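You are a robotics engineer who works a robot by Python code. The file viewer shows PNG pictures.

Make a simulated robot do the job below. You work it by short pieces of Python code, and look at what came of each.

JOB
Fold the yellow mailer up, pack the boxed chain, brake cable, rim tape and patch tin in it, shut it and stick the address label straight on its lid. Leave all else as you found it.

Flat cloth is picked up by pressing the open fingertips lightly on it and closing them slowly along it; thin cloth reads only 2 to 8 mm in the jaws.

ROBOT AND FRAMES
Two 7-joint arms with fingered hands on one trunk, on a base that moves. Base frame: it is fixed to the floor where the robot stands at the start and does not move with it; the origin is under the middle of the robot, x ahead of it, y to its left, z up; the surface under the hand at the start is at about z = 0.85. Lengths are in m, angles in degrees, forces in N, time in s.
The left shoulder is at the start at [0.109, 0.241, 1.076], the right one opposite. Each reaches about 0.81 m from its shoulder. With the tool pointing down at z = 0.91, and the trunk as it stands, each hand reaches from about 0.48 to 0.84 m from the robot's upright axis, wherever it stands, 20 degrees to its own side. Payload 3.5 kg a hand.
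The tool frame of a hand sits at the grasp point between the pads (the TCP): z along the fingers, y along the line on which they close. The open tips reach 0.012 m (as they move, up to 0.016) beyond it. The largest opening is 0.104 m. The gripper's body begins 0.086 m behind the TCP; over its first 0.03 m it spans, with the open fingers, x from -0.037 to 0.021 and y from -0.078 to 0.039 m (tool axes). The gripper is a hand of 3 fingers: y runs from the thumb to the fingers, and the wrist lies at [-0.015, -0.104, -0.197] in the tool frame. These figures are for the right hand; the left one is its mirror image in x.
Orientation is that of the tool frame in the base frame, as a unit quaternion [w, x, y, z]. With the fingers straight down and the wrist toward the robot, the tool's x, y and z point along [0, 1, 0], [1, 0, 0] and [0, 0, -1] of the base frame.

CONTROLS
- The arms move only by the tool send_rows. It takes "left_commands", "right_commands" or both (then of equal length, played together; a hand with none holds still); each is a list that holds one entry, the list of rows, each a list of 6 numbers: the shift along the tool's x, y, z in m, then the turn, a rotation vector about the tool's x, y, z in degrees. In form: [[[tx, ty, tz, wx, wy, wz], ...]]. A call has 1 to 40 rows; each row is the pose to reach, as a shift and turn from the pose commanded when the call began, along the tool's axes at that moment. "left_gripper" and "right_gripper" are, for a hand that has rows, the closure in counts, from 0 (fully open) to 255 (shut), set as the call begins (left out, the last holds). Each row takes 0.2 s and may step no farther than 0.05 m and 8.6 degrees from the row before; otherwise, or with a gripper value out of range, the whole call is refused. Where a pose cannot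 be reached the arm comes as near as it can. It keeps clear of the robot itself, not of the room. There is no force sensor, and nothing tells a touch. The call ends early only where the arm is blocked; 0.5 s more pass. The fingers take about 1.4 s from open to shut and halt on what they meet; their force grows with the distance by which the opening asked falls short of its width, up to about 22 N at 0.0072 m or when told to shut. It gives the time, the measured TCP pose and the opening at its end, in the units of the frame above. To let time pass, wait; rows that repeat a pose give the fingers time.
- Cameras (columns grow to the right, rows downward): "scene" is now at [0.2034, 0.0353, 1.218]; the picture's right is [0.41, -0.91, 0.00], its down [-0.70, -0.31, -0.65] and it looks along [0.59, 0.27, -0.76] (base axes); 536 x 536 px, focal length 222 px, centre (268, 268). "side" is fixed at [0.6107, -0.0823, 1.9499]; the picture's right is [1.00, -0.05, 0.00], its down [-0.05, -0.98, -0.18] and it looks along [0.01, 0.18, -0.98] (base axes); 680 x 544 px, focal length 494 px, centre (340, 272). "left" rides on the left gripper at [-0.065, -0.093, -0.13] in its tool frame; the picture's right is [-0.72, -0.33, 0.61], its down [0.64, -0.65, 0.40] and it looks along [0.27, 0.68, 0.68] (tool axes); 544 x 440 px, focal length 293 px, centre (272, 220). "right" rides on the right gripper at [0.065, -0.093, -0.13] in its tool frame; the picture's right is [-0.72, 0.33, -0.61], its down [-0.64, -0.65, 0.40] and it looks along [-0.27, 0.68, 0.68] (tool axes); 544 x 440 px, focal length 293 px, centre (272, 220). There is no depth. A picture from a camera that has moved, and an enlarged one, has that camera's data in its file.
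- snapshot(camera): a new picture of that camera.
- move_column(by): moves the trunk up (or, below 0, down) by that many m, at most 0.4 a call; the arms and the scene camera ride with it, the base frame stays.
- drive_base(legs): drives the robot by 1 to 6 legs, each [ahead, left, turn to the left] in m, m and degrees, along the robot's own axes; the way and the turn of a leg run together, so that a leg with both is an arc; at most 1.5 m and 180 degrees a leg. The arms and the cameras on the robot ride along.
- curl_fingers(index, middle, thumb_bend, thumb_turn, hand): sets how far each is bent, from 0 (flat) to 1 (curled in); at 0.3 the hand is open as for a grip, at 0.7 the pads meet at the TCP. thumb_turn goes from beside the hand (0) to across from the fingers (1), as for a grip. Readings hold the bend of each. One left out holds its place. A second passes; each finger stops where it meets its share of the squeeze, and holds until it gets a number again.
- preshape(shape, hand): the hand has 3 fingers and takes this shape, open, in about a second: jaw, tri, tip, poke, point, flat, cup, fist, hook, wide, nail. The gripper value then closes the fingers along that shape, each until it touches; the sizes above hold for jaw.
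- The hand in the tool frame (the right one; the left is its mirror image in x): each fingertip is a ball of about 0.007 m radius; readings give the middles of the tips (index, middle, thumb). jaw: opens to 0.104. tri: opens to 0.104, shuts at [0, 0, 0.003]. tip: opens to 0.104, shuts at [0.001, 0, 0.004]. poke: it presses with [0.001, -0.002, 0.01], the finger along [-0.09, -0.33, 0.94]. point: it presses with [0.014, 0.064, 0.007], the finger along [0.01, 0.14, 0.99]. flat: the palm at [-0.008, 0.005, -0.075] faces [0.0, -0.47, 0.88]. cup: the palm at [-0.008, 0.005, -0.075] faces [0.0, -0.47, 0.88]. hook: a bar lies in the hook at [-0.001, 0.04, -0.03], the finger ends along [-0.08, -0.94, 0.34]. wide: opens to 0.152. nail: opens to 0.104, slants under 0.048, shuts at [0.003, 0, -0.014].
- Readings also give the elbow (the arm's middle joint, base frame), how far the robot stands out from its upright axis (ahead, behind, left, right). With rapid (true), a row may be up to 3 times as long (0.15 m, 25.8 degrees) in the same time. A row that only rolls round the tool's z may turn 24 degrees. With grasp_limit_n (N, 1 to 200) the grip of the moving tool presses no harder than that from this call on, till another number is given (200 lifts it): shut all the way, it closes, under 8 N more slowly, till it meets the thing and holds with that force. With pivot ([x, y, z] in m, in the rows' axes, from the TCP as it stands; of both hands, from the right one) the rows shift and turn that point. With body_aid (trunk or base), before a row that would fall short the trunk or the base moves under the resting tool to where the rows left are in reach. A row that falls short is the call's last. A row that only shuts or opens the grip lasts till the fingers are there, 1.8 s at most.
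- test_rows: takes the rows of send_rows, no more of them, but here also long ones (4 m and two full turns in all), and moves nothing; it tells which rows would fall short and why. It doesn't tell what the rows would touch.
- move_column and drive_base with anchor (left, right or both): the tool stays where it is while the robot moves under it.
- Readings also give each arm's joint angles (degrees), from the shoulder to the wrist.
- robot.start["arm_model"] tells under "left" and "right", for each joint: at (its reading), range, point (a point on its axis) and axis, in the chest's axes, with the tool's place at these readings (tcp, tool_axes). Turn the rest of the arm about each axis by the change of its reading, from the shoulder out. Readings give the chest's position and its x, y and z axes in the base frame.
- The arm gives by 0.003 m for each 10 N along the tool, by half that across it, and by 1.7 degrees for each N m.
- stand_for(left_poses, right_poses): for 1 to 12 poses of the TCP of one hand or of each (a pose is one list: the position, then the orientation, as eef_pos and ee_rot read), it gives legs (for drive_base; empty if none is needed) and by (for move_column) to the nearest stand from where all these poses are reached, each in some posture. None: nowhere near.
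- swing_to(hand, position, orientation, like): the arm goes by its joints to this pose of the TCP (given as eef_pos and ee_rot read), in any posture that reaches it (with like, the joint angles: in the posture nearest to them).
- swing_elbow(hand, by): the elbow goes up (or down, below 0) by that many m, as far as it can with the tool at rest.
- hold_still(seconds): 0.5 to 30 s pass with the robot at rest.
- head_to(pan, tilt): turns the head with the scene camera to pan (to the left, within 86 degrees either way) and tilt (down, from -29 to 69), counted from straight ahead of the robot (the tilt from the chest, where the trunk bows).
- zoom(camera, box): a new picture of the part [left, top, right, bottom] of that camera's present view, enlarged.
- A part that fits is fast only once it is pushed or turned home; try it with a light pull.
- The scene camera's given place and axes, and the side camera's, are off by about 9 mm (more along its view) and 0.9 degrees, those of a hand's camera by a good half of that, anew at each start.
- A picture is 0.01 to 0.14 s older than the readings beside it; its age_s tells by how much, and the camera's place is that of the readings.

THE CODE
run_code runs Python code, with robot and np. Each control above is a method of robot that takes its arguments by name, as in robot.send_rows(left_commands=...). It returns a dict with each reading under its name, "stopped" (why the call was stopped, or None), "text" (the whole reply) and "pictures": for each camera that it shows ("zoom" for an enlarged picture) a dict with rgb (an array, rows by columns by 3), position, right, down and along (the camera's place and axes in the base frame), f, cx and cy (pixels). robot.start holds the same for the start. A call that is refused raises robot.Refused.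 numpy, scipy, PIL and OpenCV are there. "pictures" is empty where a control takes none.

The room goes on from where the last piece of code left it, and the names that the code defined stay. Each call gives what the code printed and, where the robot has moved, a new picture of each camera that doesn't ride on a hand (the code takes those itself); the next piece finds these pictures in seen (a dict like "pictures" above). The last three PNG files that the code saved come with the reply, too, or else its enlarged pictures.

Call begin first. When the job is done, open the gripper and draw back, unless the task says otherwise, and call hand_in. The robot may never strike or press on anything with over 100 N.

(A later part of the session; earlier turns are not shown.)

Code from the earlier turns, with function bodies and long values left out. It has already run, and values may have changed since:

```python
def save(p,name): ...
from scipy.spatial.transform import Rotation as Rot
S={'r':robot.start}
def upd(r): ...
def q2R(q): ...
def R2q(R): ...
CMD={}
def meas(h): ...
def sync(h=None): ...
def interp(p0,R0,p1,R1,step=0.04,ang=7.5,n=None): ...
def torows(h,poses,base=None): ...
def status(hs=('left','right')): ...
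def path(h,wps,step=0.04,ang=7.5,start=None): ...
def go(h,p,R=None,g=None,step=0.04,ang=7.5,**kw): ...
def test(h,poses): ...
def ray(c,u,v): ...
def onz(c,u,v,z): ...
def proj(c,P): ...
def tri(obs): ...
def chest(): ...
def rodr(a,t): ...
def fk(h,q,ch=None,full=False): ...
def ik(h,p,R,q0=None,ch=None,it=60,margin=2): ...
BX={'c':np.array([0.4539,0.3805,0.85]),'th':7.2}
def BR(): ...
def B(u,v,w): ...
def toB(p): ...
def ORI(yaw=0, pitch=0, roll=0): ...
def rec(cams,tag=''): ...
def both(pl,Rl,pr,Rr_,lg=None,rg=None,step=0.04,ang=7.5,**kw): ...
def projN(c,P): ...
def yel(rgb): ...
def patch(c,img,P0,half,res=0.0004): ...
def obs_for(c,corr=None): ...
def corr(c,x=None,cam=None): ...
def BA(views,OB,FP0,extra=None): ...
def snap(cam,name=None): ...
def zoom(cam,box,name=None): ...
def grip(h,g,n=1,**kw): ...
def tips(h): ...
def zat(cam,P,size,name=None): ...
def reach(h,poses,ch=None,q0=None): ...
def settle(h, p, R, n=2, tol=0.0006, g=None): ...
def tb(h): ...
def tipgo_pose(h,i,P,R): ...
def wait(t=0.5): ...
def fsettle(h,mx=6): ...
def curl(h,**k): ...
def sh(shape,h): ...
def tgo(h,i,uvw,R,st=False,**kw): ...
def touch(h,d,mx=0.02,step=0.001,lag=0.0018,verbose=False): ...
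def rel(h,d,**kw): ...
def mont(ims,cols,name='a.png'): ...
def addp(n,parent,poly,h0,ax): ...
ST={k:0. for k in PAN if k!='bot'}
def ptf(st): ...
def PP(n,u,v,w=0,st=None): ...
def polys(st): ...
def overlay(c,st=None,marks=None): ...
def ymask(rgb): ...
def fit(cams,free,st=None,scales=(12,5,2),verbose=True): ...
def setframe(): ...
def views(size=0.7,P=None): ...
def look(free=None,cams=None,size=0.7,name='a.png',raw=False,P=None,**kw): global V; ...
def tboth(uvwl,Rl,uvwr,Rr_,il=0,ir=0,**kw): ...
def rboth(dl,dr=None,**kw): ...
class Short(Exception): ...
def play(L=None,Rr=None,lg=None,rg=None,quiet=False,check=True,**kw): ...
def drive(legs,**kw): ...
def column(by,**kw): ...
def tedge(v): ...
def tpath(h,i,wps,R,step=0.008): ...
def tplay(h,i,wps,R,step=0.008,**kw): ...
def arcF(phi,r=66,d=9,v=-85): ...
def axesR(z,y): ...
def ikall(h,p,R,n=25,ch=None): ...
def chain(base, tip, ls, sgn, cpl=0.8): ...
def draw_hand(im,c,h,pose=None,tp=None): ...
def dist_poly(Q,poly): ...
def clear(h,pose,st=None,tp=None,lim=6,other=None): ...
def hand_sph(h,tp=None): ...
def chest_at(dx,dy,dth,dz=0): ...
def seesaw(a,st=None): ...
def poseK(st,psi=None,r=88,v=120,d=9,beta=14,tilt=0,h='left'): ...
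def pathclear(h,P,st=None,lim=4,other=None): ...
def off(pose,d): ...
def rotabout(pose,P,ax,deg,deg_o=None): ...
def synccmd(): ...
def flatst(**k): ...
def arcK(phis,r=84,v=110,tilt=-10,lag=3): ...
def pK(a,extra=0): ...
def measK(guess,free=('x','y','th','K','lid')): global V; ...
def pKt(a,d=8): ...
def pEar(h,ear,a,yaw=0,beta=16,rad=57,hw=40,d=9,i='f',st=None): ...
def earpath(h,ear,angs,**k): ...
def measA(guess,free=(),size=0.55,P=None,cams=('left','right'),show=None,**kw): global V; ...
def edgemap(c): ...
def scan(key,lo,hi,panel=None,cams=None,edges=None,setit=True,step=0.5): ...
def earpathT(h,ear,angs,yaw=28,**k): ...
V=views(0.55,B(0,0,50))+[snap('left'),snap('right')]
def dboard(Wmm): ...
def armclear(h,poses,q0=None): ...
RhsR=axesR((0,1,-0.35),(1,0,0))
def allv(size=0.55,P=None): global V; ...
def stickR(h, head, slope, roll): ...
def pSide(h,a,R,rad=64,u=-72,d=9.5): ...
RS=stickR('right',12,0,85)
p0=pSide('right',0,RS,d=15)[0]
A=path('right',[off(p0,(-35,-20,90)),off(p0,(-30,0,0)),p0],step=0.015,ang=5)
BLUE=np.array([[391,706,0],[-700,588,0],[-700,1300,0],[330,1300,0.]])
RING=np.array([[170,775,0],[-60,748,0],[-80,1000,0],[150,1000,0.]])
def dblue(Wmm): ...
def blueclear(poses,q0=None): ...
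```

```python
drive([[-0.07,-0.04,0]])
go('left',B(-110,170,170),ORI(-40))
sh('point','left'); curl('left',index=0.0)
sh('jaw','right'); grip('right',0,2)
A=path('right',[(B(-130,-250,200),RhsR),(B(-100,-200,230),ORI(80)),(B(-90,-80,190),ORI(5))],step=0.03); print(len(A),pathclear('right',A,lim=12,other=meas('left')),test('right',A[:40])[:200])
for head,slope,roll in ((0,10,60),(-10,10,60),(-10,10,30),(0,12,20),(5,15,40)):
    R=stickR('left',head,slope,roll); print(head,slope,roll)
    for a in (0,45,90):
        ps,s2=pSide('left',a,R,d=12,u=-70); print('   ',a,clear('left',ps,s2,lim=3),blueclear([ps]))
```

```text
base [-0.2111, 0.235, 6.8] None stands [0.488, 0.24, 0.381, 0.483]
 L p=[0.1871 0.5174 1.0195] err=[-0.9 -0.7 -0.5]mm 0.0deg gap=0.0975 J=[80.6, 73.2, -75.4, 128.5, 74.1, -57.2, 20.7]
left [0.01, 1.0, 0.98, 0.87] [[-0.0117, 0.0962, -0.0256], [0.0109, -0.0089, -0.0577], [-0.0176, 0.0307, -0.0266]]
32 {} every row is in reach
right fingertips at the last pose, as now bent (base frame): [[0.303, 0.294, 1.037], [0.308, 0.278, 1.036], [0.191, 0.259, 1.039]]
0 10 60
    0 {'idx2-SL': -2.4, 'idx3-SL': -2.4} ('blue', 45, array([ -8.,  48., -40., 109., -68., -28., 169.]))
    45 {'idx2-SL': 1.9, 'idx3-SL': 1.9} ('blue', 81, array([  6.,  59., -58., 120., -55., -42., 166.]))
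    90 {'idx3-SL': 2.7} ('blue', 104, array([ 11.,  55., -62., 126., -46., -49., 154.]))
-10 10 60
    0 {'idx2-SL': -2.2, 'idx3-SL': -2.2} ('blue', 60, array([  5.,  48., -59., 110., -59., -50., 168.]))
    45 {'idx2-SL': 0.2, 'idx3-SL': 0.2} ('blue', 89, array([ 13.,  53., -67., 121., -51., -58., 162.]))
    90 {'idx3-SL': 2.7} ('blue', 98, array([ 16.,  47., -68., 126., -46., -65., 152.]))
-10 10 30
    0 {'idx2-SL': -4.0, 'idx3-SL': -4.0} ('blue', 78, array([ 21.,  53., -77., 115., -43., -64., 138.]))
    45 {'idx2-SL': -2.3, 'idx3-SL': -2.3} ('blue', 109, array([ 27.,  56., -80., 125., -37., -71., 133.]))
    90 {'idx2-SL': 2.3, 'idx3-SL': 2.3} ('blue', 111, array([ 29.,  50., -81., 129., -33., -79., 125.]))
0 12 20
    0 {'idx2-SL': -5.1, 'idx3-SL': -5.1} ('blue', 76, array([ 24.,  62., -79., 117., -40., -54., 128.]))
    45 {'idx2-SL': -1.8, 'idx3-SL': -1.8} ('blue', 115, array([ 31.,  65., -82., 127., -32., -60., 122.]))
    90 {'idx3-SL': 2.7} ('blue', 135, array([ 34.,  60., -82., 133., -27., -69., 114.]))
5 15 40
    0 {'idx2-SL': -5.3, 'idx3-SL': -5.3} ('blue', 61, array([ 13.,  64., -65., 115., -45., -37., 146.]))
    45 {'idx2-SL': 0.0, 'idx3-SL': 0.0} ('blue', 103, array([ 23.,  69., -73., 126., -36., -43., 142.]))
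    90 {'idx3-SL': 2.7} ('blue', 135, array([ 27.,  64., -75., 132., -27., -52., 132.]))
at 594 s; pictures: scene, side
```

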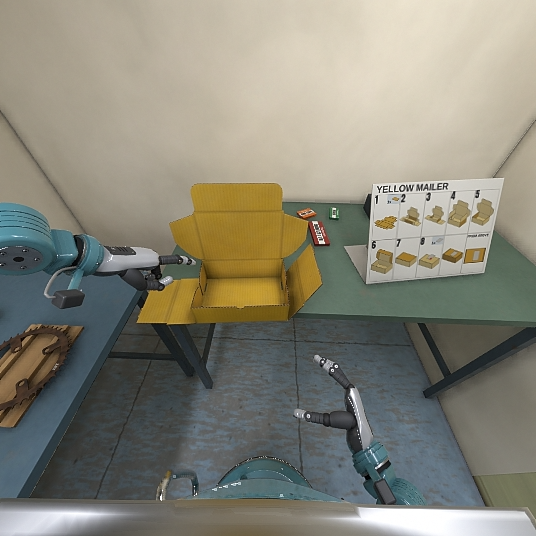

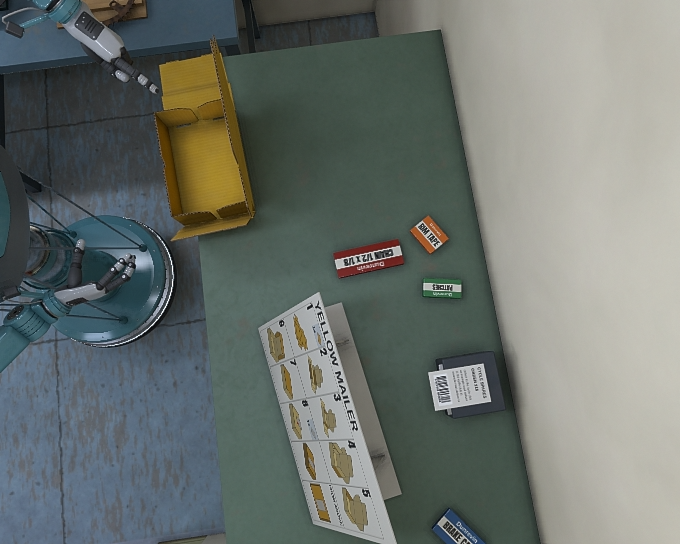

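```python
play(Rr=A)
A=path('right',[(B(-66,-10,135),ORI(5)),(B(-66,-10,30),ORI(5))],step=0.03); print(pathclear('right',A,lim=6,other=meas('left'))); play(Rr=A)
go('right',B(-66,-10,16),step=0.005,quiet=True); go('right',B(-66,-10,5),step=0.003)
RL=stickR('left',4,7,22)
def dS(a): return 14.5-min(a,70)/70*4.5
for a in (0,30,60,90):
    ps,s2=pSide('left',a,RL,d=dS(a),u=-68); print('   ',a,clear('left',ps,s2,lim=4,other=meas('right')),blueclear([ps]))
p0=pSide('left',0,RL,d=19,u=-68)[0]
A=path('left',[off(p0,(-40,0,150)),off(p0,(-35,0,0)),p0],step=0.02,ang=6); print(pathclear('left',A,lim=4,other=meas('right')),test('left',A)[:200])
play(L=A); print(tb('left')[0],toB(S['r']['left_elbow']))
play(L=path('left',[pSide('left',a,RL,d=dS(a),u=-68)[0] for a in range(0,46,5)],step=0.006))
ST['SL']=43; allv(0.6); ST.update(fit(V,['x','y','th','SL','K'])); status(); setframe()
mont([overlay(v) for v in V[:2]]+[V[2],V[3]],2)
```

```text
R p=[0.2473 0.2742 1.0404] err=[-1.1 -0.5  0.4]mm 0.4deg gap=0.0981 J=[71.8, 14.9, -63.2, 115.3, 36.1, -107.8, 68.3]
{}
 R p=[0.2595 0.3476 0.8791] err=[-1.2 -0.  -0.9]mm 0.3deg gap=0.0981 J=[62.7, 5.9, -80.7, 91.8, 21.0, -84.8, 73.7]
 R p=[0.2619 0.3481 0.862 ] err=[1.2 0.5 7. ]mm 1.5deg gap=0.097 J=[61.6, 5.9, -83.0, 89.9, 18.4, -81.8, 75.6]
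    0 {'idx2-SL': -1.7, 'idx3-SL': -1.7} ('blue', 49, array([ 17.,  61., -73., 111., -53., -47., 136.]))
    30 {'idx2-SL': -1.3, 'idx3-SL': -1.3} ('blue', 74, array([ 23.,  65., -77., 119., -47., -50., 133.]))
    60 {'idx2-SL': 0.3, 'idx3-SL': 0.3} ('blue', 104, array([ 27.,  65., -79., 125., -41., -55., 126.]))
    90 {'idx3-eFL': 3.1, 'idx2-SL': 3.2, 'idx3-SL': 0.7} ('blue', 121, array([ 28.,  61., -79., 129., -37., -60., 119.]))
{'idx2-SL': 2.7, 'idx3-SL': 2.7} left hand would fall short: row 6, 7, 8, 9, 10 (row 6: joint 4 at its end (1 is at the shoulder); short by 0.007 m and 3.0 degrees; another posture of the arm reaches the last pose; with body_aid the 
Traceback (most recent call last):
  File "code79", line 11, in <module>
    play(L=A); print(tb('left')[0],toB(S['r']['left_elbow']))
    ~~~~^^^^^
  File "code29", line 15, in play
    if not t.startswith('every row is in reach') : raise Short(t)
                                                   ^^^^^^^^^^^^^^
Short: left hand would fall short: row 6, 7, 8, 9, 10 (row 6: joint 4 at its end (1 is at the shoulder); short by 0.007 m and 3.0 degrees; another posture of the arm reaches the last pose; with body_aid the robot looks for a place from which the rows are in reach)
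left fingertips at the last pose, as now bent (base frame): [[0.227, 0.543, 0.831], [0.119, 0.541, 0.809], [0.171, 0.519, 0.81]]
at 608 s; pictures: scene, side
```

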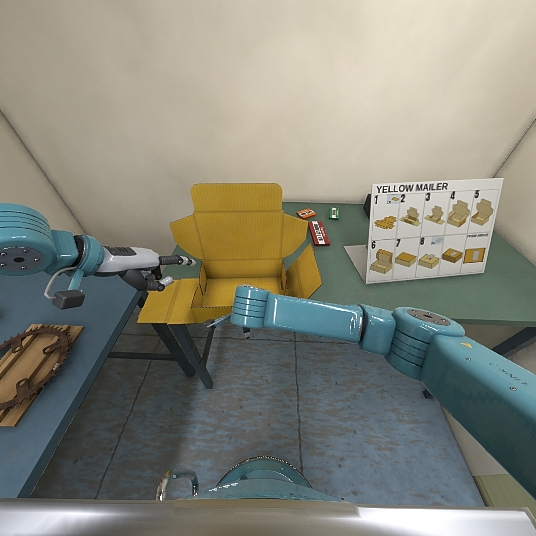

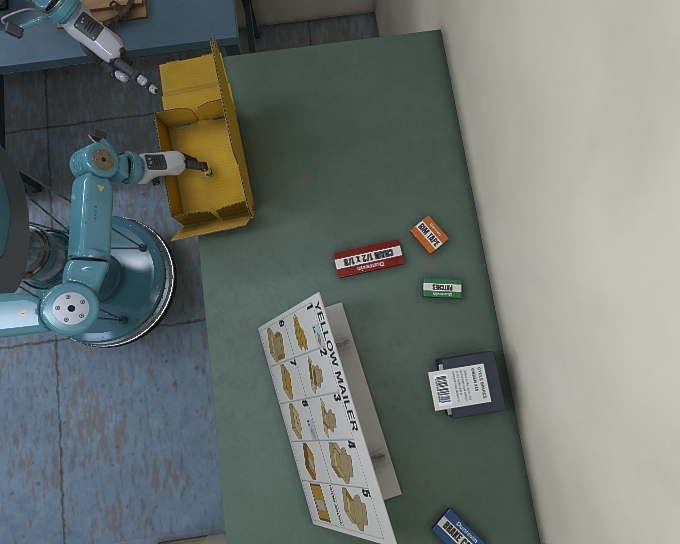

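```python
def bluenow():
    p,R,P,_=fk('left',S['r']['left_joint angles'],full=True); pts_=np.array([P[3]+(P[5]-P[3])*t for t in np.linspace(0,1,7)])*1000
    return round((dblue(pts_)-50).min())
Rm=Rot.from_matrix(CMD['left'][1].T@RL).as_rotvec(); Rh=CMD['left'][1]@Rot.from_rotvec(Rm*0.5).as_matrix()
A=path('left',[tipgo_pose('left',0,B(-90,190,100),Rh),off(p0,(-35,0,70))],step=0.02,ang=6); print(pathclear('left',A,lim=6,other=meas('right')),test('left',A)[:200])
play(L=A); print(bluenow(),blueclear([off(p0,(-35,0,0))]))
go('left',*off(p0,(-35,0,30)),step=0.015); print(bluenow())
if bluenow()>55:
    go('left',*off(p0,(-35,0,0)),step=0.015); print(bluenow()); go('left',*p0,step=0.01); print(tb('left')[0],bluenow())
    play(L=path('left',[pSide('left',a,RL,d=dS(a),u=-68)[0] for a in range(0,46,5)],step=0.006))
    ST['SL']=43; allv(0.6); ST.update(fit(V,['x','y','th','SL','K'])); status(); setframe()
    mont([overlay(v) for v in V[:2]]+[V[2],V[3]],2)
```

```text
{} every row is in reach
left fingertips at the last pose, as now bent (base frame): [[0.193, 0.537, 0.901], [0.084, 0.536, 0.879], [0.136, 0.513, 0.88]]
 L p=[0.119  0.5134 0.8384] err=[ 0.4 -0.3 -0. ]mm 0.0deg gap=0.0507 J=[38.6, 70.7, -99.6, 128.3, -48.9, -60.1, 136.9]
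99 ('blue', 49, array([  34.,   62., -101.,  113.,  -56.,  -60.,  146.]))
 L p=[0.1201 0.5119 0.7983] err=[ 1.5 -1.8 -0.1]mm 0.0deg gap=0.0507 J=[35.3, 65.7, -99.4, 119.6, -53.2, -59.6, 141.7]
69
 L p=[0.1195 0.5149 0.7668] err=[ 0.9  1.2 -1.6]mm 0.2deg gap=0.0507 J=[34.7, 61.9, -101.2, 112.7, -56.1, -59.6, 146.2]
48
 L p=[0.1535 0.5199 0.7691] err=[0.4 0.5 0.7]mm 0.0deg gap=0.0507 J=[37.6, 60.6, -98.5, 109.5, -52.2, -54.8, 145.2]
[-67.7 188.  -17.4] 48
 L p=[0.1551 0.5106 0.8248] err=[ 0.3  0.6 -0.3]mm 0.4deg gap=0.052 J=[42.5, 66.1, -98.6, 122.6, -44.1, -57.4, 136.3]
{'x': 329.0, 'y': 368.3, 'th': 8.9, 'SL': 39.3, 'K': 88.1} inl 0.67
 L p=[0.1551 0.5106 0.8248] err=[ 0.3  0.6 -0.3]mm 0.4deg gap=0.052 J=[42.5, 66.1, -98.6, 122.6, -44.1, -57.4, 136.3]
 R p=[0.264  0.349  0.8609] err=[3.3 1.4 5.9]mm 2.2deg gap=0.0979 J=[61.7, 5.9, -83.1, 90.0, 18.0, -81.6, 75.6]
at 619 s; pictures: scene, side, a.png
```

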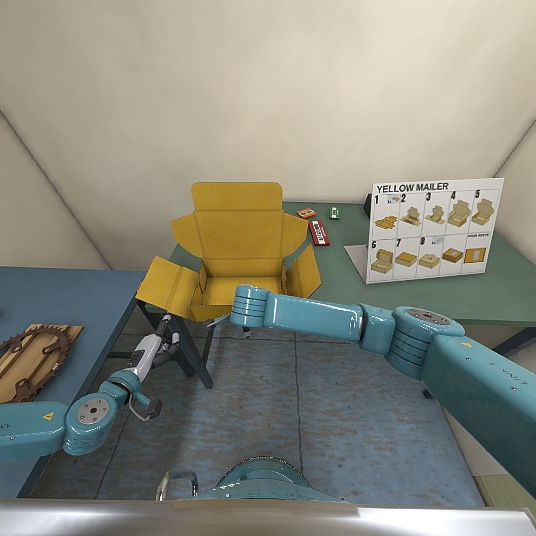

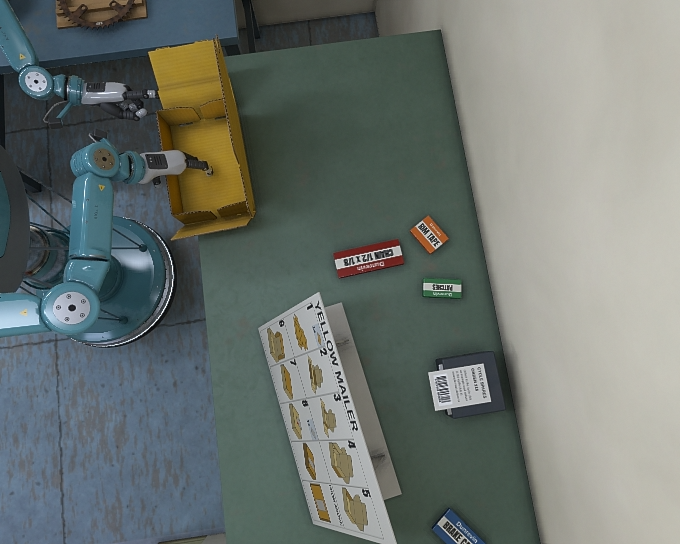

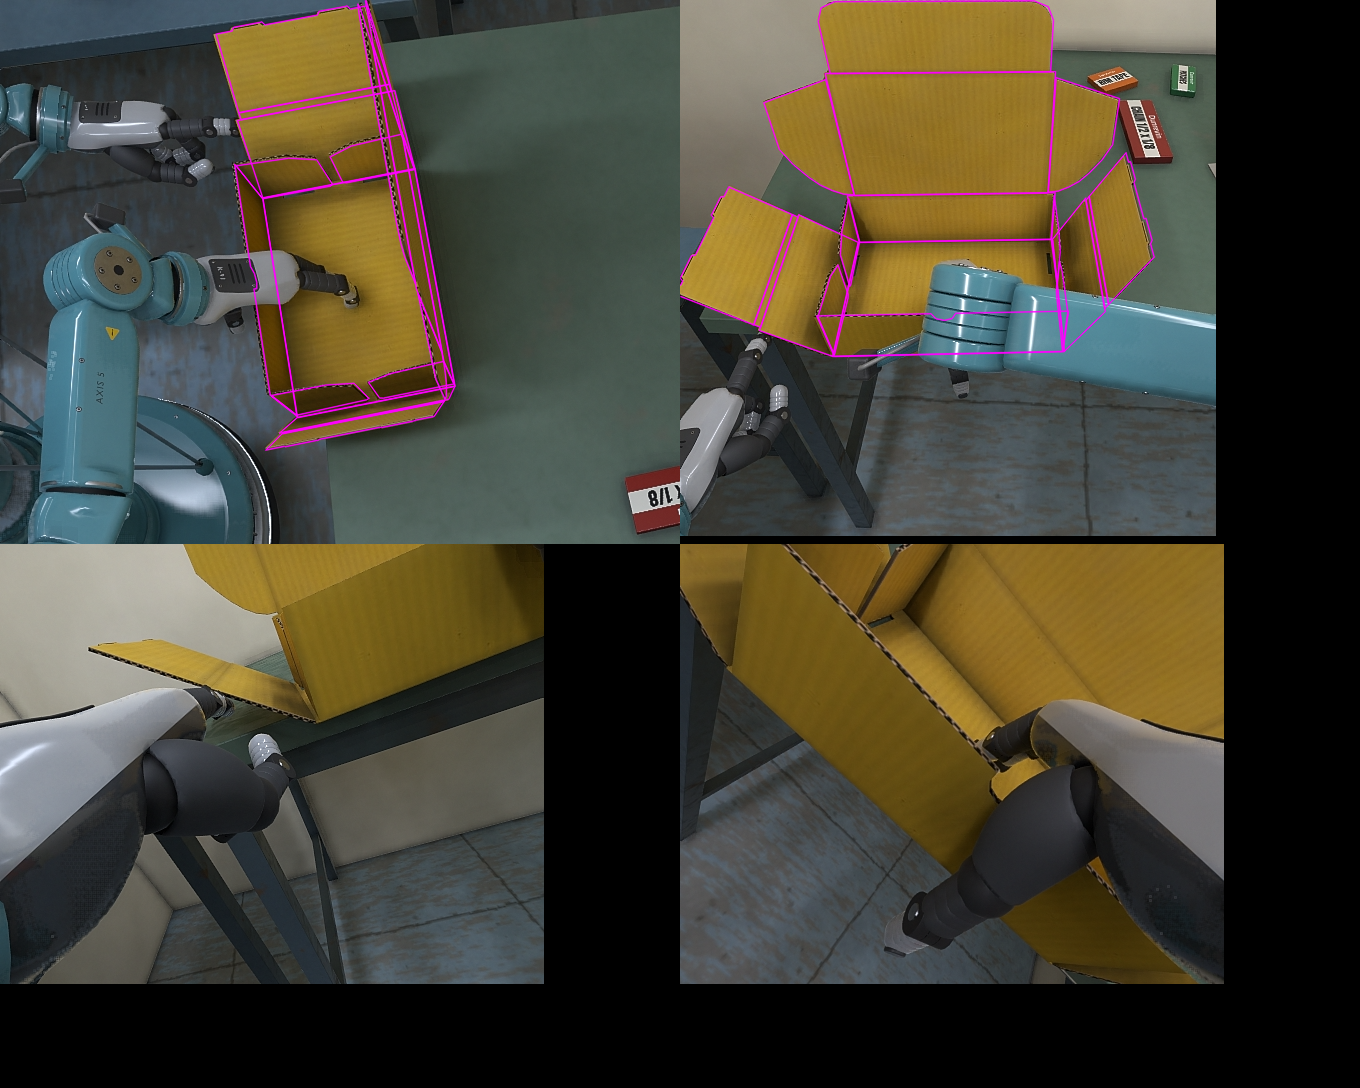

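```python
play(L=path('left',[pSide('left',a,RL,d=dS(a)-0.5,u=-70)[0] for a in list(range(48,88,5))+[88,91]],step=0.006))
ST['SL']=88; allv(0.6); ST.update(fit(V,['x','y','th','SL','K'])); status(); scan('SL',70,100,panel='IL')
mont([overlay(v) for v in V[:2]]+[V[2],V[3]],2,'b.png')
wait(10)
play(L=path('left',[pSide('left',a,RL,d=dS(a),u=-70)[0] for a in range(85,49,-5)],step=0.006),quiet=True); rel('left',(-35,5,0),quiet=True)
ST['SL']=62; allv(0.6); ST.update(fit(V,['x','y','th','SL','SR','K'])); setframe()
mont([overlay(v) for v in V[:2]],2,'a.png')
```

```text
L p=[0.1673 0.4633 0.8529] err=[ 1.2  2.2 -1.3]mm 0.6deg gap=0.0506 J=[44.0, 60.1, -96.1, 128.4, -35.7, -65.3, 125.8]
{'x': 327.7, 'y': 368.9, 'th': 8.4, 'SL': 91.2, 'K': 87.5} inl 0.58
 L p=[0.1673 0.4633 0.8529] err=[ 1.2  2.2 -1.3]mm 0.6deg gap=0.0506 J=[44.0, 60.1, -96.1, 128.4, -35.7, -65.3, 125.8]
 R p=[0.2642 0.349  0.8609] err=[3.5 1.4 5.9]mm 2.3deg gap=0.0974 J=[61.7, 5.9, -83.1, 90.0, 18.0, -81.6, 75.6]
SL = 90.5 per cam [(90.5, 0.06), (90.5, 0.13), (90.5, 0.14), (70.0, 0.0)]
{'x': 328.4, 'y': 366.0, 'th': 9.4, 'SL': 66.8, 'SR': 63.4, 'K': 88.0} inl 0.61
at 637 s; pictures: scene, side, b.png, a.png
```

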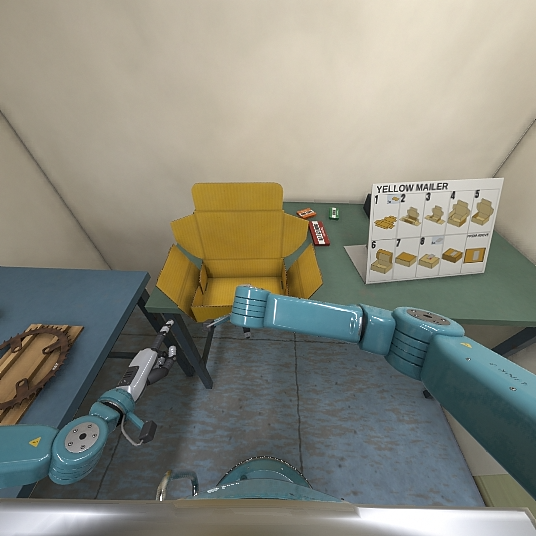

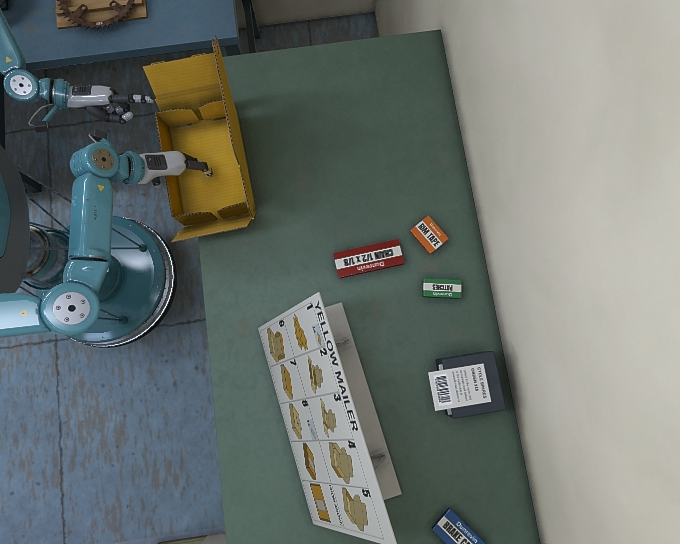

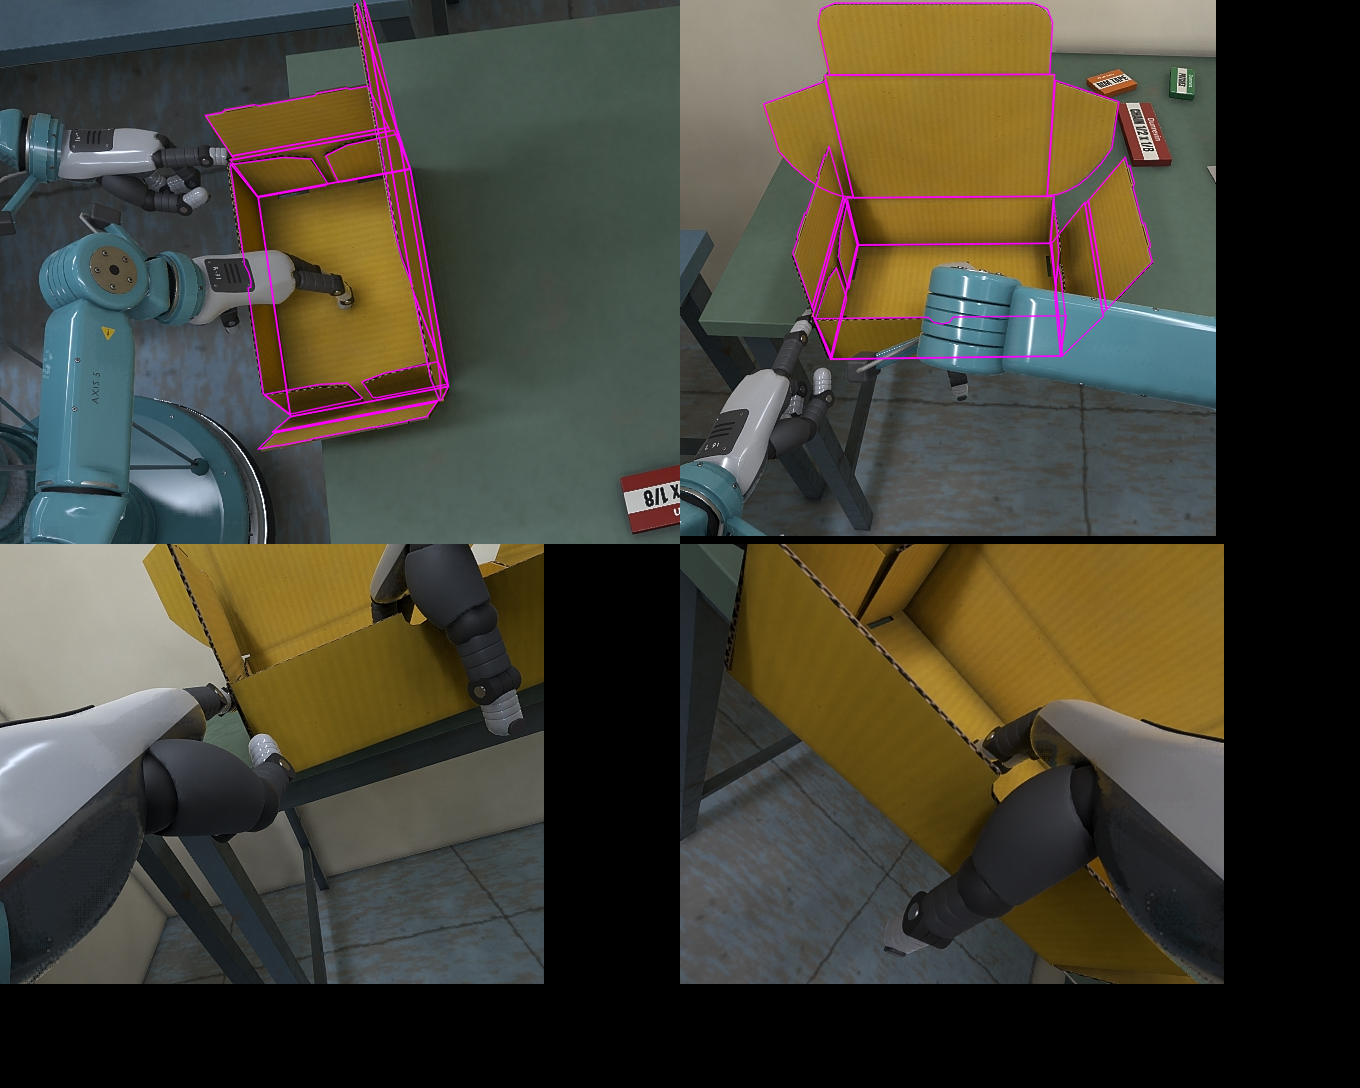

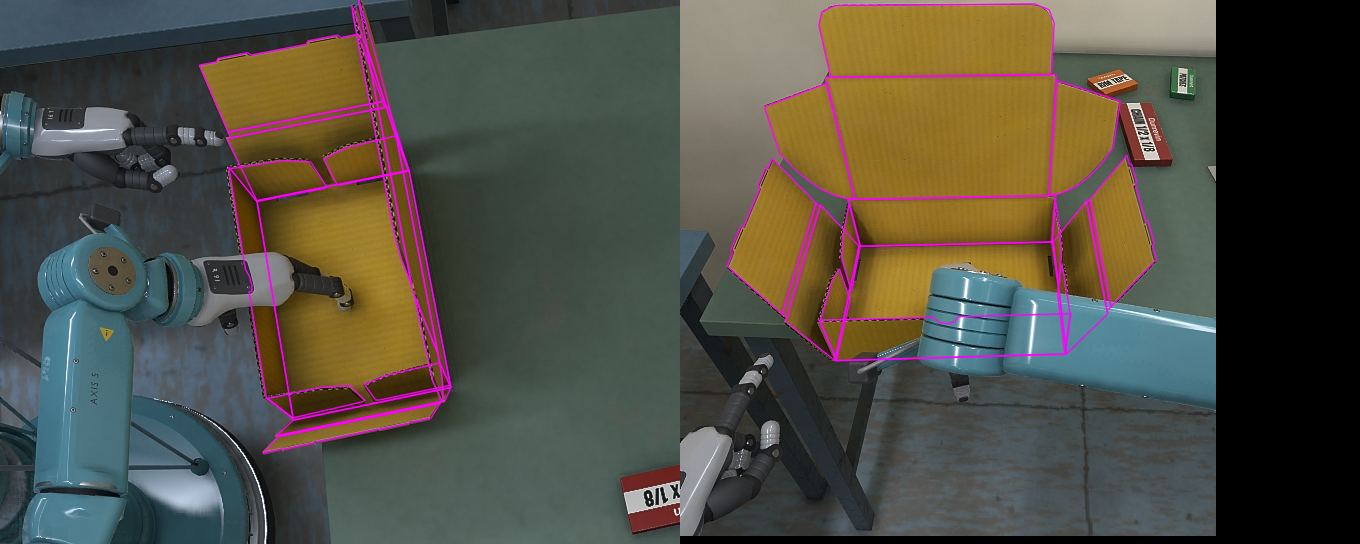

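```python
rel('right',(0,0,25),step=0.006,quiet=True); go('right',B(-84.5,-10,36),ORI(0),step=0.006); print(clear('right',meas('right'),lim=6))
grip('right',255,8,grasp_limit_n=6); print(tb('right'))
G0=CMD['right']; c0=B(0,0,0)
P=[(rotabout(G0,G0[0],[0,0,1],-2.5*t)[0]+BR()@[0.066*t,0,0.0005],rotabout(G0,G0[0],[0,0,1],-2.5*t)[1]) for t in np.linspace(0,1,15)[1:]]
play(Rr=P)
grip('right',0,3); fsettle('right')
d=BR()@[66,-3.5,0]; ST['x']+=d[0]; ST['y']+=d[1]; ST['th']-=2.5; setframe()
allv(0.6); ST.update(fit(V,['x','y','th','SL','SR','K'],scales=(20,8,3))); setframe(); print('edge',tedge(125),tedge(-125)); scan('F',80,100,cams=V[:2])
mont([overlay(v) for v in V[:2]],2,'a.png')
```

```text
R p=[0.2458 0.3422 0.8853] err=[-0.8 -0.2 -0.7]mm 0.4deg gap=0.0981 J=[61.8, 5.4, -80.7, 95.1, 19.3, -91.0, 79.1]
{}
[[-34.   -5.2  29.8]
 [-77.4 -21.4  31.4]
 [-91.7 -10.4  32.8]]
 R p=[0.3127 0.3526 0.8859] err=[ 0.9 -0.5 -0.6]mm 0.3deg gap=0.0265 J=[65.8, 0.9, -78.1, 77.9, 22.5, -82.5, 74.0]
{'x': 397.5, 'y': 358.9, 'th': -3.0, 'SL': 65.8, 'SR': 62.7, 'K': 87.4} inl 0.58
edge -134.46023825639094 -99.12998290573759
F = 86.0 per cam [(86.0, 0.15), (86.5, 0.06)]
at 652 s; pictures: scene, side, a.png
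```

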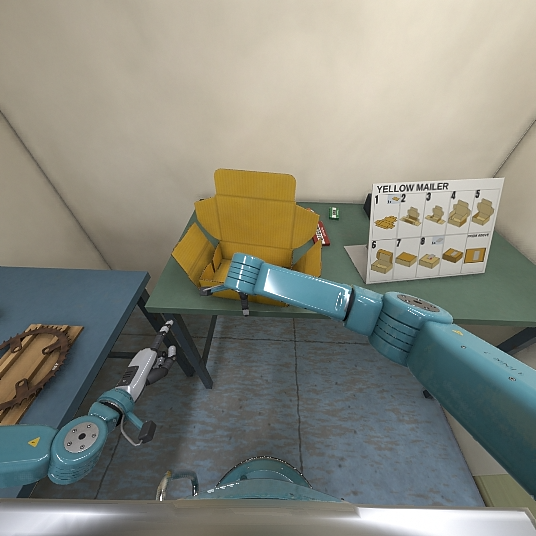

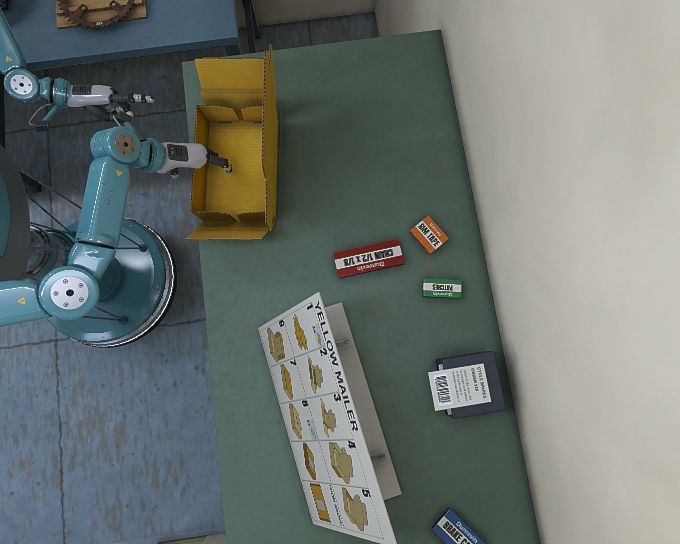

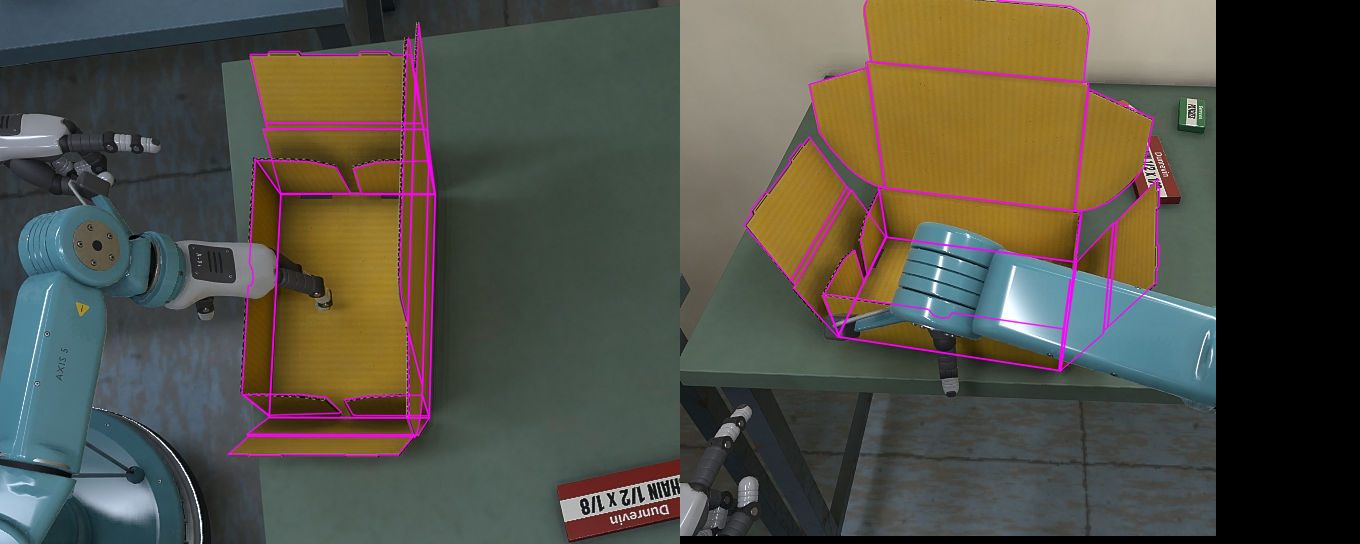

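```python
go('right',B(-85,0,38),ORI(0),step=0.006,ang=3)
grip('right',150,3,grasp_limit_n=20); fsettle('right'); grip('right',255,3,grasp_limit_n=8); fsettle('right'); print(tb('right'),S['r']['right_finger_gap'])
G0=CMD['right']; piv=B(0,-40,0)
play(Rr=[rotabout(G0,piv,[0,0,1],8.5*t) for t in np.linspace(0,1,13)[1:]])
grip('right',60,3,grasp_limit_n=200); fsettle('right')
c=rotabout((BX['c'],np.eye(3)),piv,[0,0,1],8)[0]; ST['x'],ST['y']=c[:2]*1000; ST['th']+=8; setframe()
allv(0.6); ST.update(fit(V,['x','y','th','SL','SR','K'],scales=(20,8,3))); setframe(); print('edge',tedge(125),tedge(-125)); scan('F',80,100,cams=V[:2])
mont([overlay(v) for v in V[:2]],2,'a.png')
```

```text
R p=[0.3117 0.3624 0.8876] err=[-1.  -0.9 -0.4]mm 0.2deg gap=0.0976 J=[67.5, -4.3, -79.8, 71.7, 22.4, -87.0, 83.1]
[[-79.7   5.1  35.6]
 [-80.  -12.   34. ]
 [-93.5  -1.1  35.6]] 0.0009
 R p=[0.3074 0.3494 0.8889] err=[ 0.4 -1.2  0.9]mm 0.2deg gap=0.0018 J=[71.4, 2.1, -85.7, 79.6, 28.3, -81.8, 81.2]
{'x': 390.6, 'y': 351.1, 'th': 0.1, 'SL': 65.6, 'SR': 62.4, 'K': 86.8} inl 0.58
edge -119.3054541628993 -97.56893535948078
F = 85.0 per cam [(85.0, 0.14), (99.5, 0.05)]
at 666 s; pictures: scene, side, a.png
```

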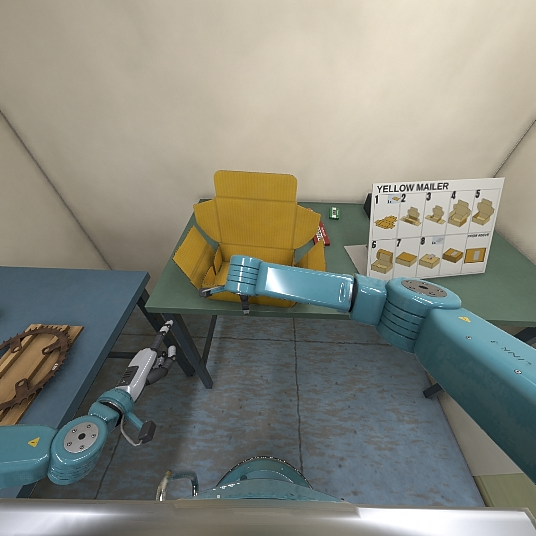

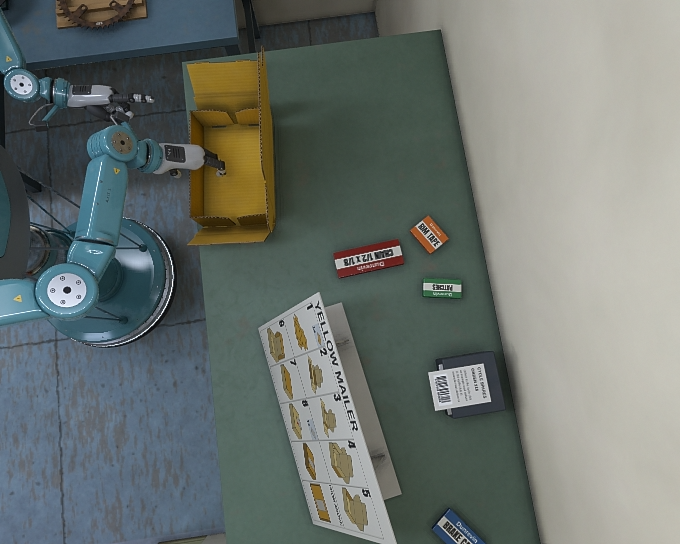

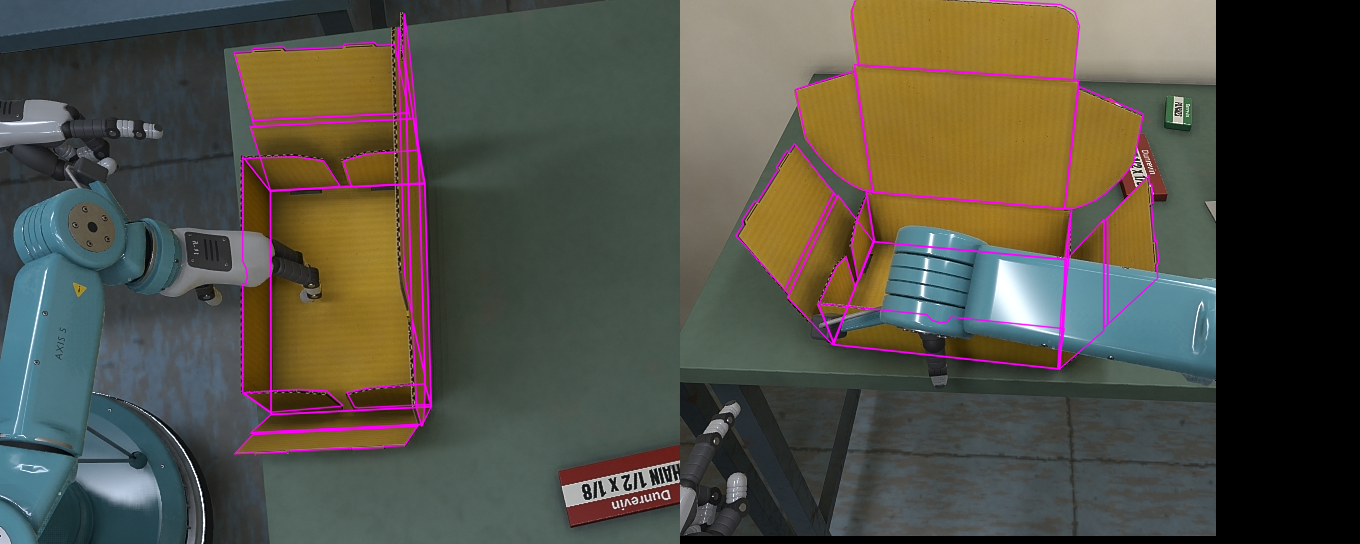

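```python
ST['F']=85.5
rel('right',(0,0,100),quiet=True)
A=path('left',[tipgo_pose('left',0,B(-150,190,120),Rh),(B(-170,200,200),ORI(-45))],step=0.025,ang=6); print(pathclear('left',A,lim=15,other=meas('right')),test('left',A)[:200])
play(L=A)
go('right',B(-170,-90,190),ORI(0))
def goto(x,y,th,**kw):
    x0,y0,t0=S['r']['robot x, y, heading']; d=Rot.from_euler('z',-t0,degrees=True).apply([x-x0,y-y0,0]); legs=[]
    if np.hypot(d[0],d[1])>0.003: legs.append([float(d[0]),float(d[1]),0])
    if abs(th-t0)>0.4: legs.append([0,0,float(th-t0)])
    return drive(legs,**kw)
sh('jaw','left'); 
JT={}
for g in (0,60,100,130,160,190,220,255):
    grip('left',g,1,grasp_limit_n=200); fsettle('left'); JT[g]=np.array(S['r']['left_fingertips']); print(g,JT[g].ravel()*1000)
grip('left',110,1); fsettle('left')
goto(-0.09,0.30,-8,anchor='both'); synccmd(); upd(robot.head_to(pan=12,tilt=45)); status()
```

```text
{} every row is in reach
left fingertips at the last pose, as now bent (base frame): [[0.28, 0.474, 1.074], [0.222, 0.563, 1.107], [0.23, 0.515, 1.076]]
 L p=[0.2218 0.5505 1.049 ] err=[ 1.6 -0.2 -1. ]mm 0.2deg gap=0.0505 J=[94.8, 70.9, -84.9, 112.2, 98.2, -57.2, -12.2]
 R p=[0.2189 0.2591 1.0396] err=[-1.9 -1.6 -0.4]mm 0.3deg gap=0.0799 J=[90.3, 17.5, -82.5, 120.0, 50.9, -107.4, 100.2]
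0 [ -5.9  57.8   3.1  11.3  58.9   4.2   0.1 -58.7   1.8]
60 [ -5.7  47.6   3.   11.4  47.4   3.7  -0.5 -47.6   3. ]
100 [ -6.   37.6   4.5   9.9  38.    4.1   0.8 -39.1   3. ]
130 [ -6.1  33.2   3.9  11.1  32.4   3.8  -0.5 -34.2   3. ]
160 [ -6.3  27.    3.6  10.4  26.9   3.8   0.8 -26.6   3.1]
190 [ -5.8  20.2   3.9  10.9  20.2   4.1  -0.3 -21.3   3.3]
220 [ -6.3  14.    4.   11.1  13.4   4.5  -0.1 -14.9   3.1]
255 [-7.4 -2.1  1.9 12.   3.   4.5  1.5  3.7 -0.2]
base [-0.1196, 0.2824, 6.8] None stands [0.427, 0.24, 0.597, 0.383]
left cmd-meas [-1.3  0.5  0.3]
right cmd-meas [-1.3  0.9  1.1]
 L p=[0.2218 0.5493 1.0495] err=[ 1.5 -0.  -0.4]mm 0.1deg gap=0.0571 J=[94.2, 80.1, -84.0, 136.7, 88.9, -56.1, 6.1]
 R p=[0.22   0.2589 1.0384] err=[ 1.5 -0.4 -1.1]mm 0.0deg gap=0.0799 J=[92.8, 19.9, -86.0, 142.0, 58.7, -115.7, 120.1]
at 699 s; pictures: scene, side
```

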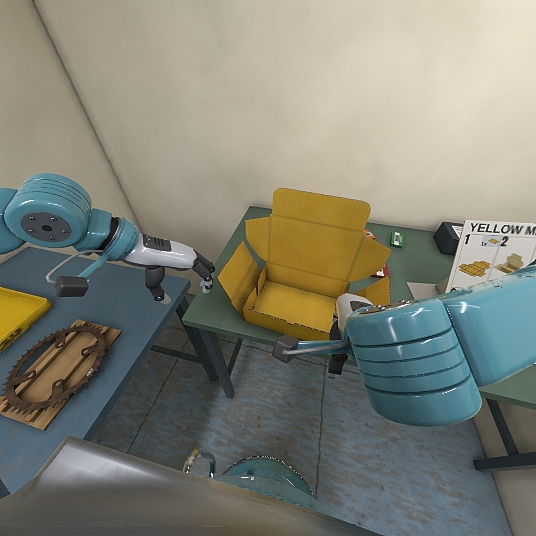

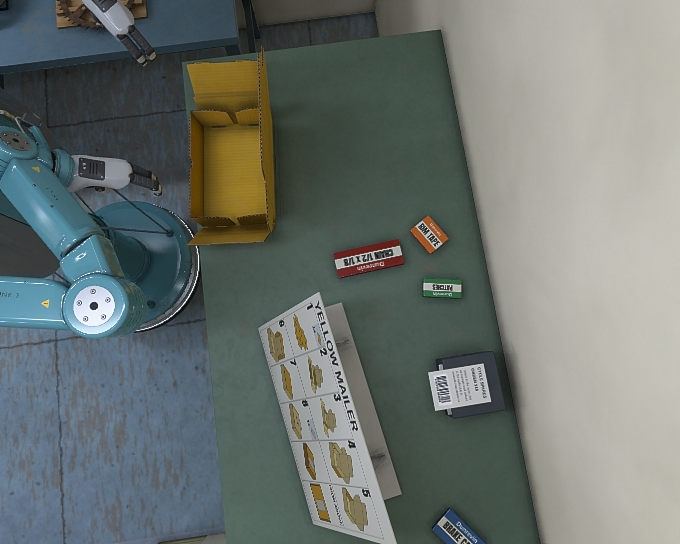

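```python
both(B(-110,230,220),ORI(-70),B(-80,-55,170),ORI(0))
goto(-0.09,0.30,-8,anchor='both'); synccmd(); status()
def jt(h,g):
    gs=[0,60,100,130,160,190,220,245]; ys=[0.0585,0.0475,0.0383,0.033,0.0268,0.0205,0.0140,0.0087]
    y=np.interp(g,gs,ys); s=1 if h=='right' else -1
    return np.array([[s*0.006,y,0.004],[-s*0.011,y,0.004],[0,-y-0.0005,0.003]])
def g_for(D): return float(np.interp(-(D-0.0005)/2,[-0.0585,-0.0475,-0.0383,-0.033,-0.0268,-0.0205,-0.014,-0.0087],[0,60,100,130,160,190,220,245]))
def rollpose(h,Sa,th,pitch=None,g=110,wt=None,a=58,u=3,d=9.5,vt=134.5):
    n='L' if h=='left' else 'R'; s=1 if h=='left' else -1; s2=dict(ST); s2.update({'S'+n:Sa,'sp'+n:th/2,'I'+n:th/2})
    Pf=PP('I'+n,u,s*(212+a),-d,s2)
    if wt is not None:
        b=toB(Pf); dv=vt-s*b[1]; dw=b[2]-wt; D=np.hypot(dv,dw)/1000; g=g_for(D); pitch=np.degrees(np.arctan2(dw,dv))+0.8
    R=ORI(-90*s,pitch); T=jt(h,g)
    return tipgo_pose(h,(T[0]+T[1])/2,Pf,R),s2,g,pitch
SEQ=[(64,0,42,None),(72,4,40,None),(81,9,37,None),(90,15,34,None),(90,30,32,None),(90,45,30,None),(90,60,28,None),(90,75,26,None),(90,90,None,62),(90,105,None,52),(90,120,None,42),(90,135,None,33),(90,150,None,28),(90,165,None,25),(90,178,None,24)]
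q=None
for Sa,th,pt,wt in SEQ:
    ps,s2,g,pt=rollpose('left',Sa,th,pt,110,wt); rr=reach('left',[ps],q0=q); q=rr[1]
    print(Sa,th,round(g),round(pt),clear('left',ps,s2,tp=jt('left',g),lim=3,other=(B(-66,-55,13),ORI(0),jt('right',0))),rr)
```

```text
L p=[0.2793 0.5826 1.069 ] err=[-0.8  1.8 -1. ]mm 0.4deg gap=0.0571 J=[94.2, 68.8, -80.5, 109.2, 114.5, -68.0, -39.2]
 R p=[0.3116 0.2964 1.0181] err=[ 0.9  0.5 -1.9]mm 0.2deg gap=0.0799 J=[101.3, 19.9, -97.6, 121.8, 56.0, -94.8, 109.0]
base [-0.0919, 0.3022, -8.1] None stands [0.474, 0.24, 0.607, 0.311]
left cmd-meas [ 1.3 -1.2  0.6]
right cmd-meas [0.1 0.1 0.5]
 L p=[0.2776 0.5838 1.0683] err=[-1.3  1.2 -0.6]mm 0.0deg gap=0.0571 J=[92.7, 99.7, -78.7, 129.3, 116.0, -64.4, -35.6]
 R p=[0.3104 0.2978 1.0191] err=[-0.1 -0.1 -0.5]mm 0.0deg gap=0.0799 J=[100.8, 6.8, -96.2, 116.2, 55.6, -90.9, 102.8]
64 0 110 42 {'idx2-IL': -6.2, 'idx3-IL': -6.2, 'mid2-IL': -8.3, 'mid3-IL': -8.3} (np.float64(0.0), array([  48.,   67.,  -58.,   67.,  160.,  -82., -108.]), array([-246.,  431.,  281.]))
72 4 110 40 {'idx2-IL': -3.4, 'idx3-IL': -3.4, 'mid2-IL': -6.8, 'mid3-IL': -6.8} (np.float64(0.0), array([  49.,   68.,  -58.,   74.,  158.,  -76., -105.]), array([-249.,  435.,  290.]))
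81 9 110 37 {'idx2-IL': -0.1, 'idx3-IL': -0.1, 'mid2-IL': -3.7, 'mid3-IL': -3.7} (np.float64(0.0), array([ 51.,  69., -59.,  81., 155., -69., -99.]), array([-249.,  437.,  296.]))
90 15 110 34 {'idx3-IL': 0.2, 'mid2-IL': -0.2, 'mid3-IL': -0.2} (np.float64(0.0), array([ 54.,  68., -60.,  87., 150., -63., -94.]), array([-243.,  435.,  298.]))
90 30 110 32 {'idx3-IL': 0.2, 'mid3-IL': 0.2} (np.float64(0.0), array([ 55.,  67., -62.,  90., 147., -60., -90.]), array([-238.,  431.,  297.]))
90 45 110 30 {'idx3-IL': 0.2, 'mid3-IL': 0.2} (np.float64(0.0), array([ 56.,  66., -63.,  91., 144., -58., -87.]), array([-233.,  427.,  295.]))
90 60 110 28 {'idx3-IL': 0.2, 'mid3-IL': 0.2} (np.float64(0.0), array([ 57.,  65., -65.,  92., 140., -56., -85.]), array([-227.,  423.,  292.]))
90 75 110 26 {'th3-SL': -0.5, 'th3-spL': -0.1, 'idx3-IL': 0.2, 'mid3-IL': 0.2} (np.float64(0.0), array([ 58.,  63., -66.,  93., 137., -54., -83.]), array([-222.,  418.,  289.]))
90 90 92 26 {'th3-SL': 0.5, 'idx3-IL': 0.2, 'mid3-IL': 0.2} (np.float64(0.0), array([ 56.,  62., -66.,  91., 137., -53., -85.]), array([-221.,  414.,  281.]))
90 105 95 22 {'th3-SL': 0.5, 'idx3-IL': 0.2, 'mid3-IL': 0.2} (np.float64(0.0), array([ 58.,  61., -69.,  92., 132., -52., -81.]), array([-216.,  411.,  282.]))
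90 120 107 19 {'th3-SL': 0.6, 'idx3-IL': 0.2, 'mid3-IL': 0.2} (np.float64(0.0), array([ 59.,  61., -71.,  92., 128., -51., -79.]), array([-212.,  408.,  282.]))
90 135 130 16 {'th3-SL': 0.6, 'idx3-IL': 0.2, 'mid3-IL': 0.2} (np.float64(0.0), array([ 60.,  60., -72.,  91., 125., -51., -77.]), array([-210.,  406.,  282.]))
90 150 158 12 {'th3-SL': 0.7, 'idx3-IL': 0.2, 'mid3-IL': 0.2} (np.float64(0.0), array([ 62.,  60., -75.,  92., 120., -51., -73.]), array([-206.,  404.,  285.]))
90 165 190 7 {'th3-SL': 0.7, 'idx3-IL': 0.2, 'mid3-IL': 0.2} (np.float64(0.0), array([ 64.,  59., -78.,  93., 115., -51., -68.]), array([-201.,  402.,  290.]))
90 178 220 2 {'th3-SL': 0.7, 'idx3-IL': 0.2, 'mid3-IL': 0.2} (np.float64(0.0), array([ 67.,  59., -80.,  94., 109., -52., -62.]), array([-196.,  400.,  296.]))
at 704 s; pictures: scene, side
```

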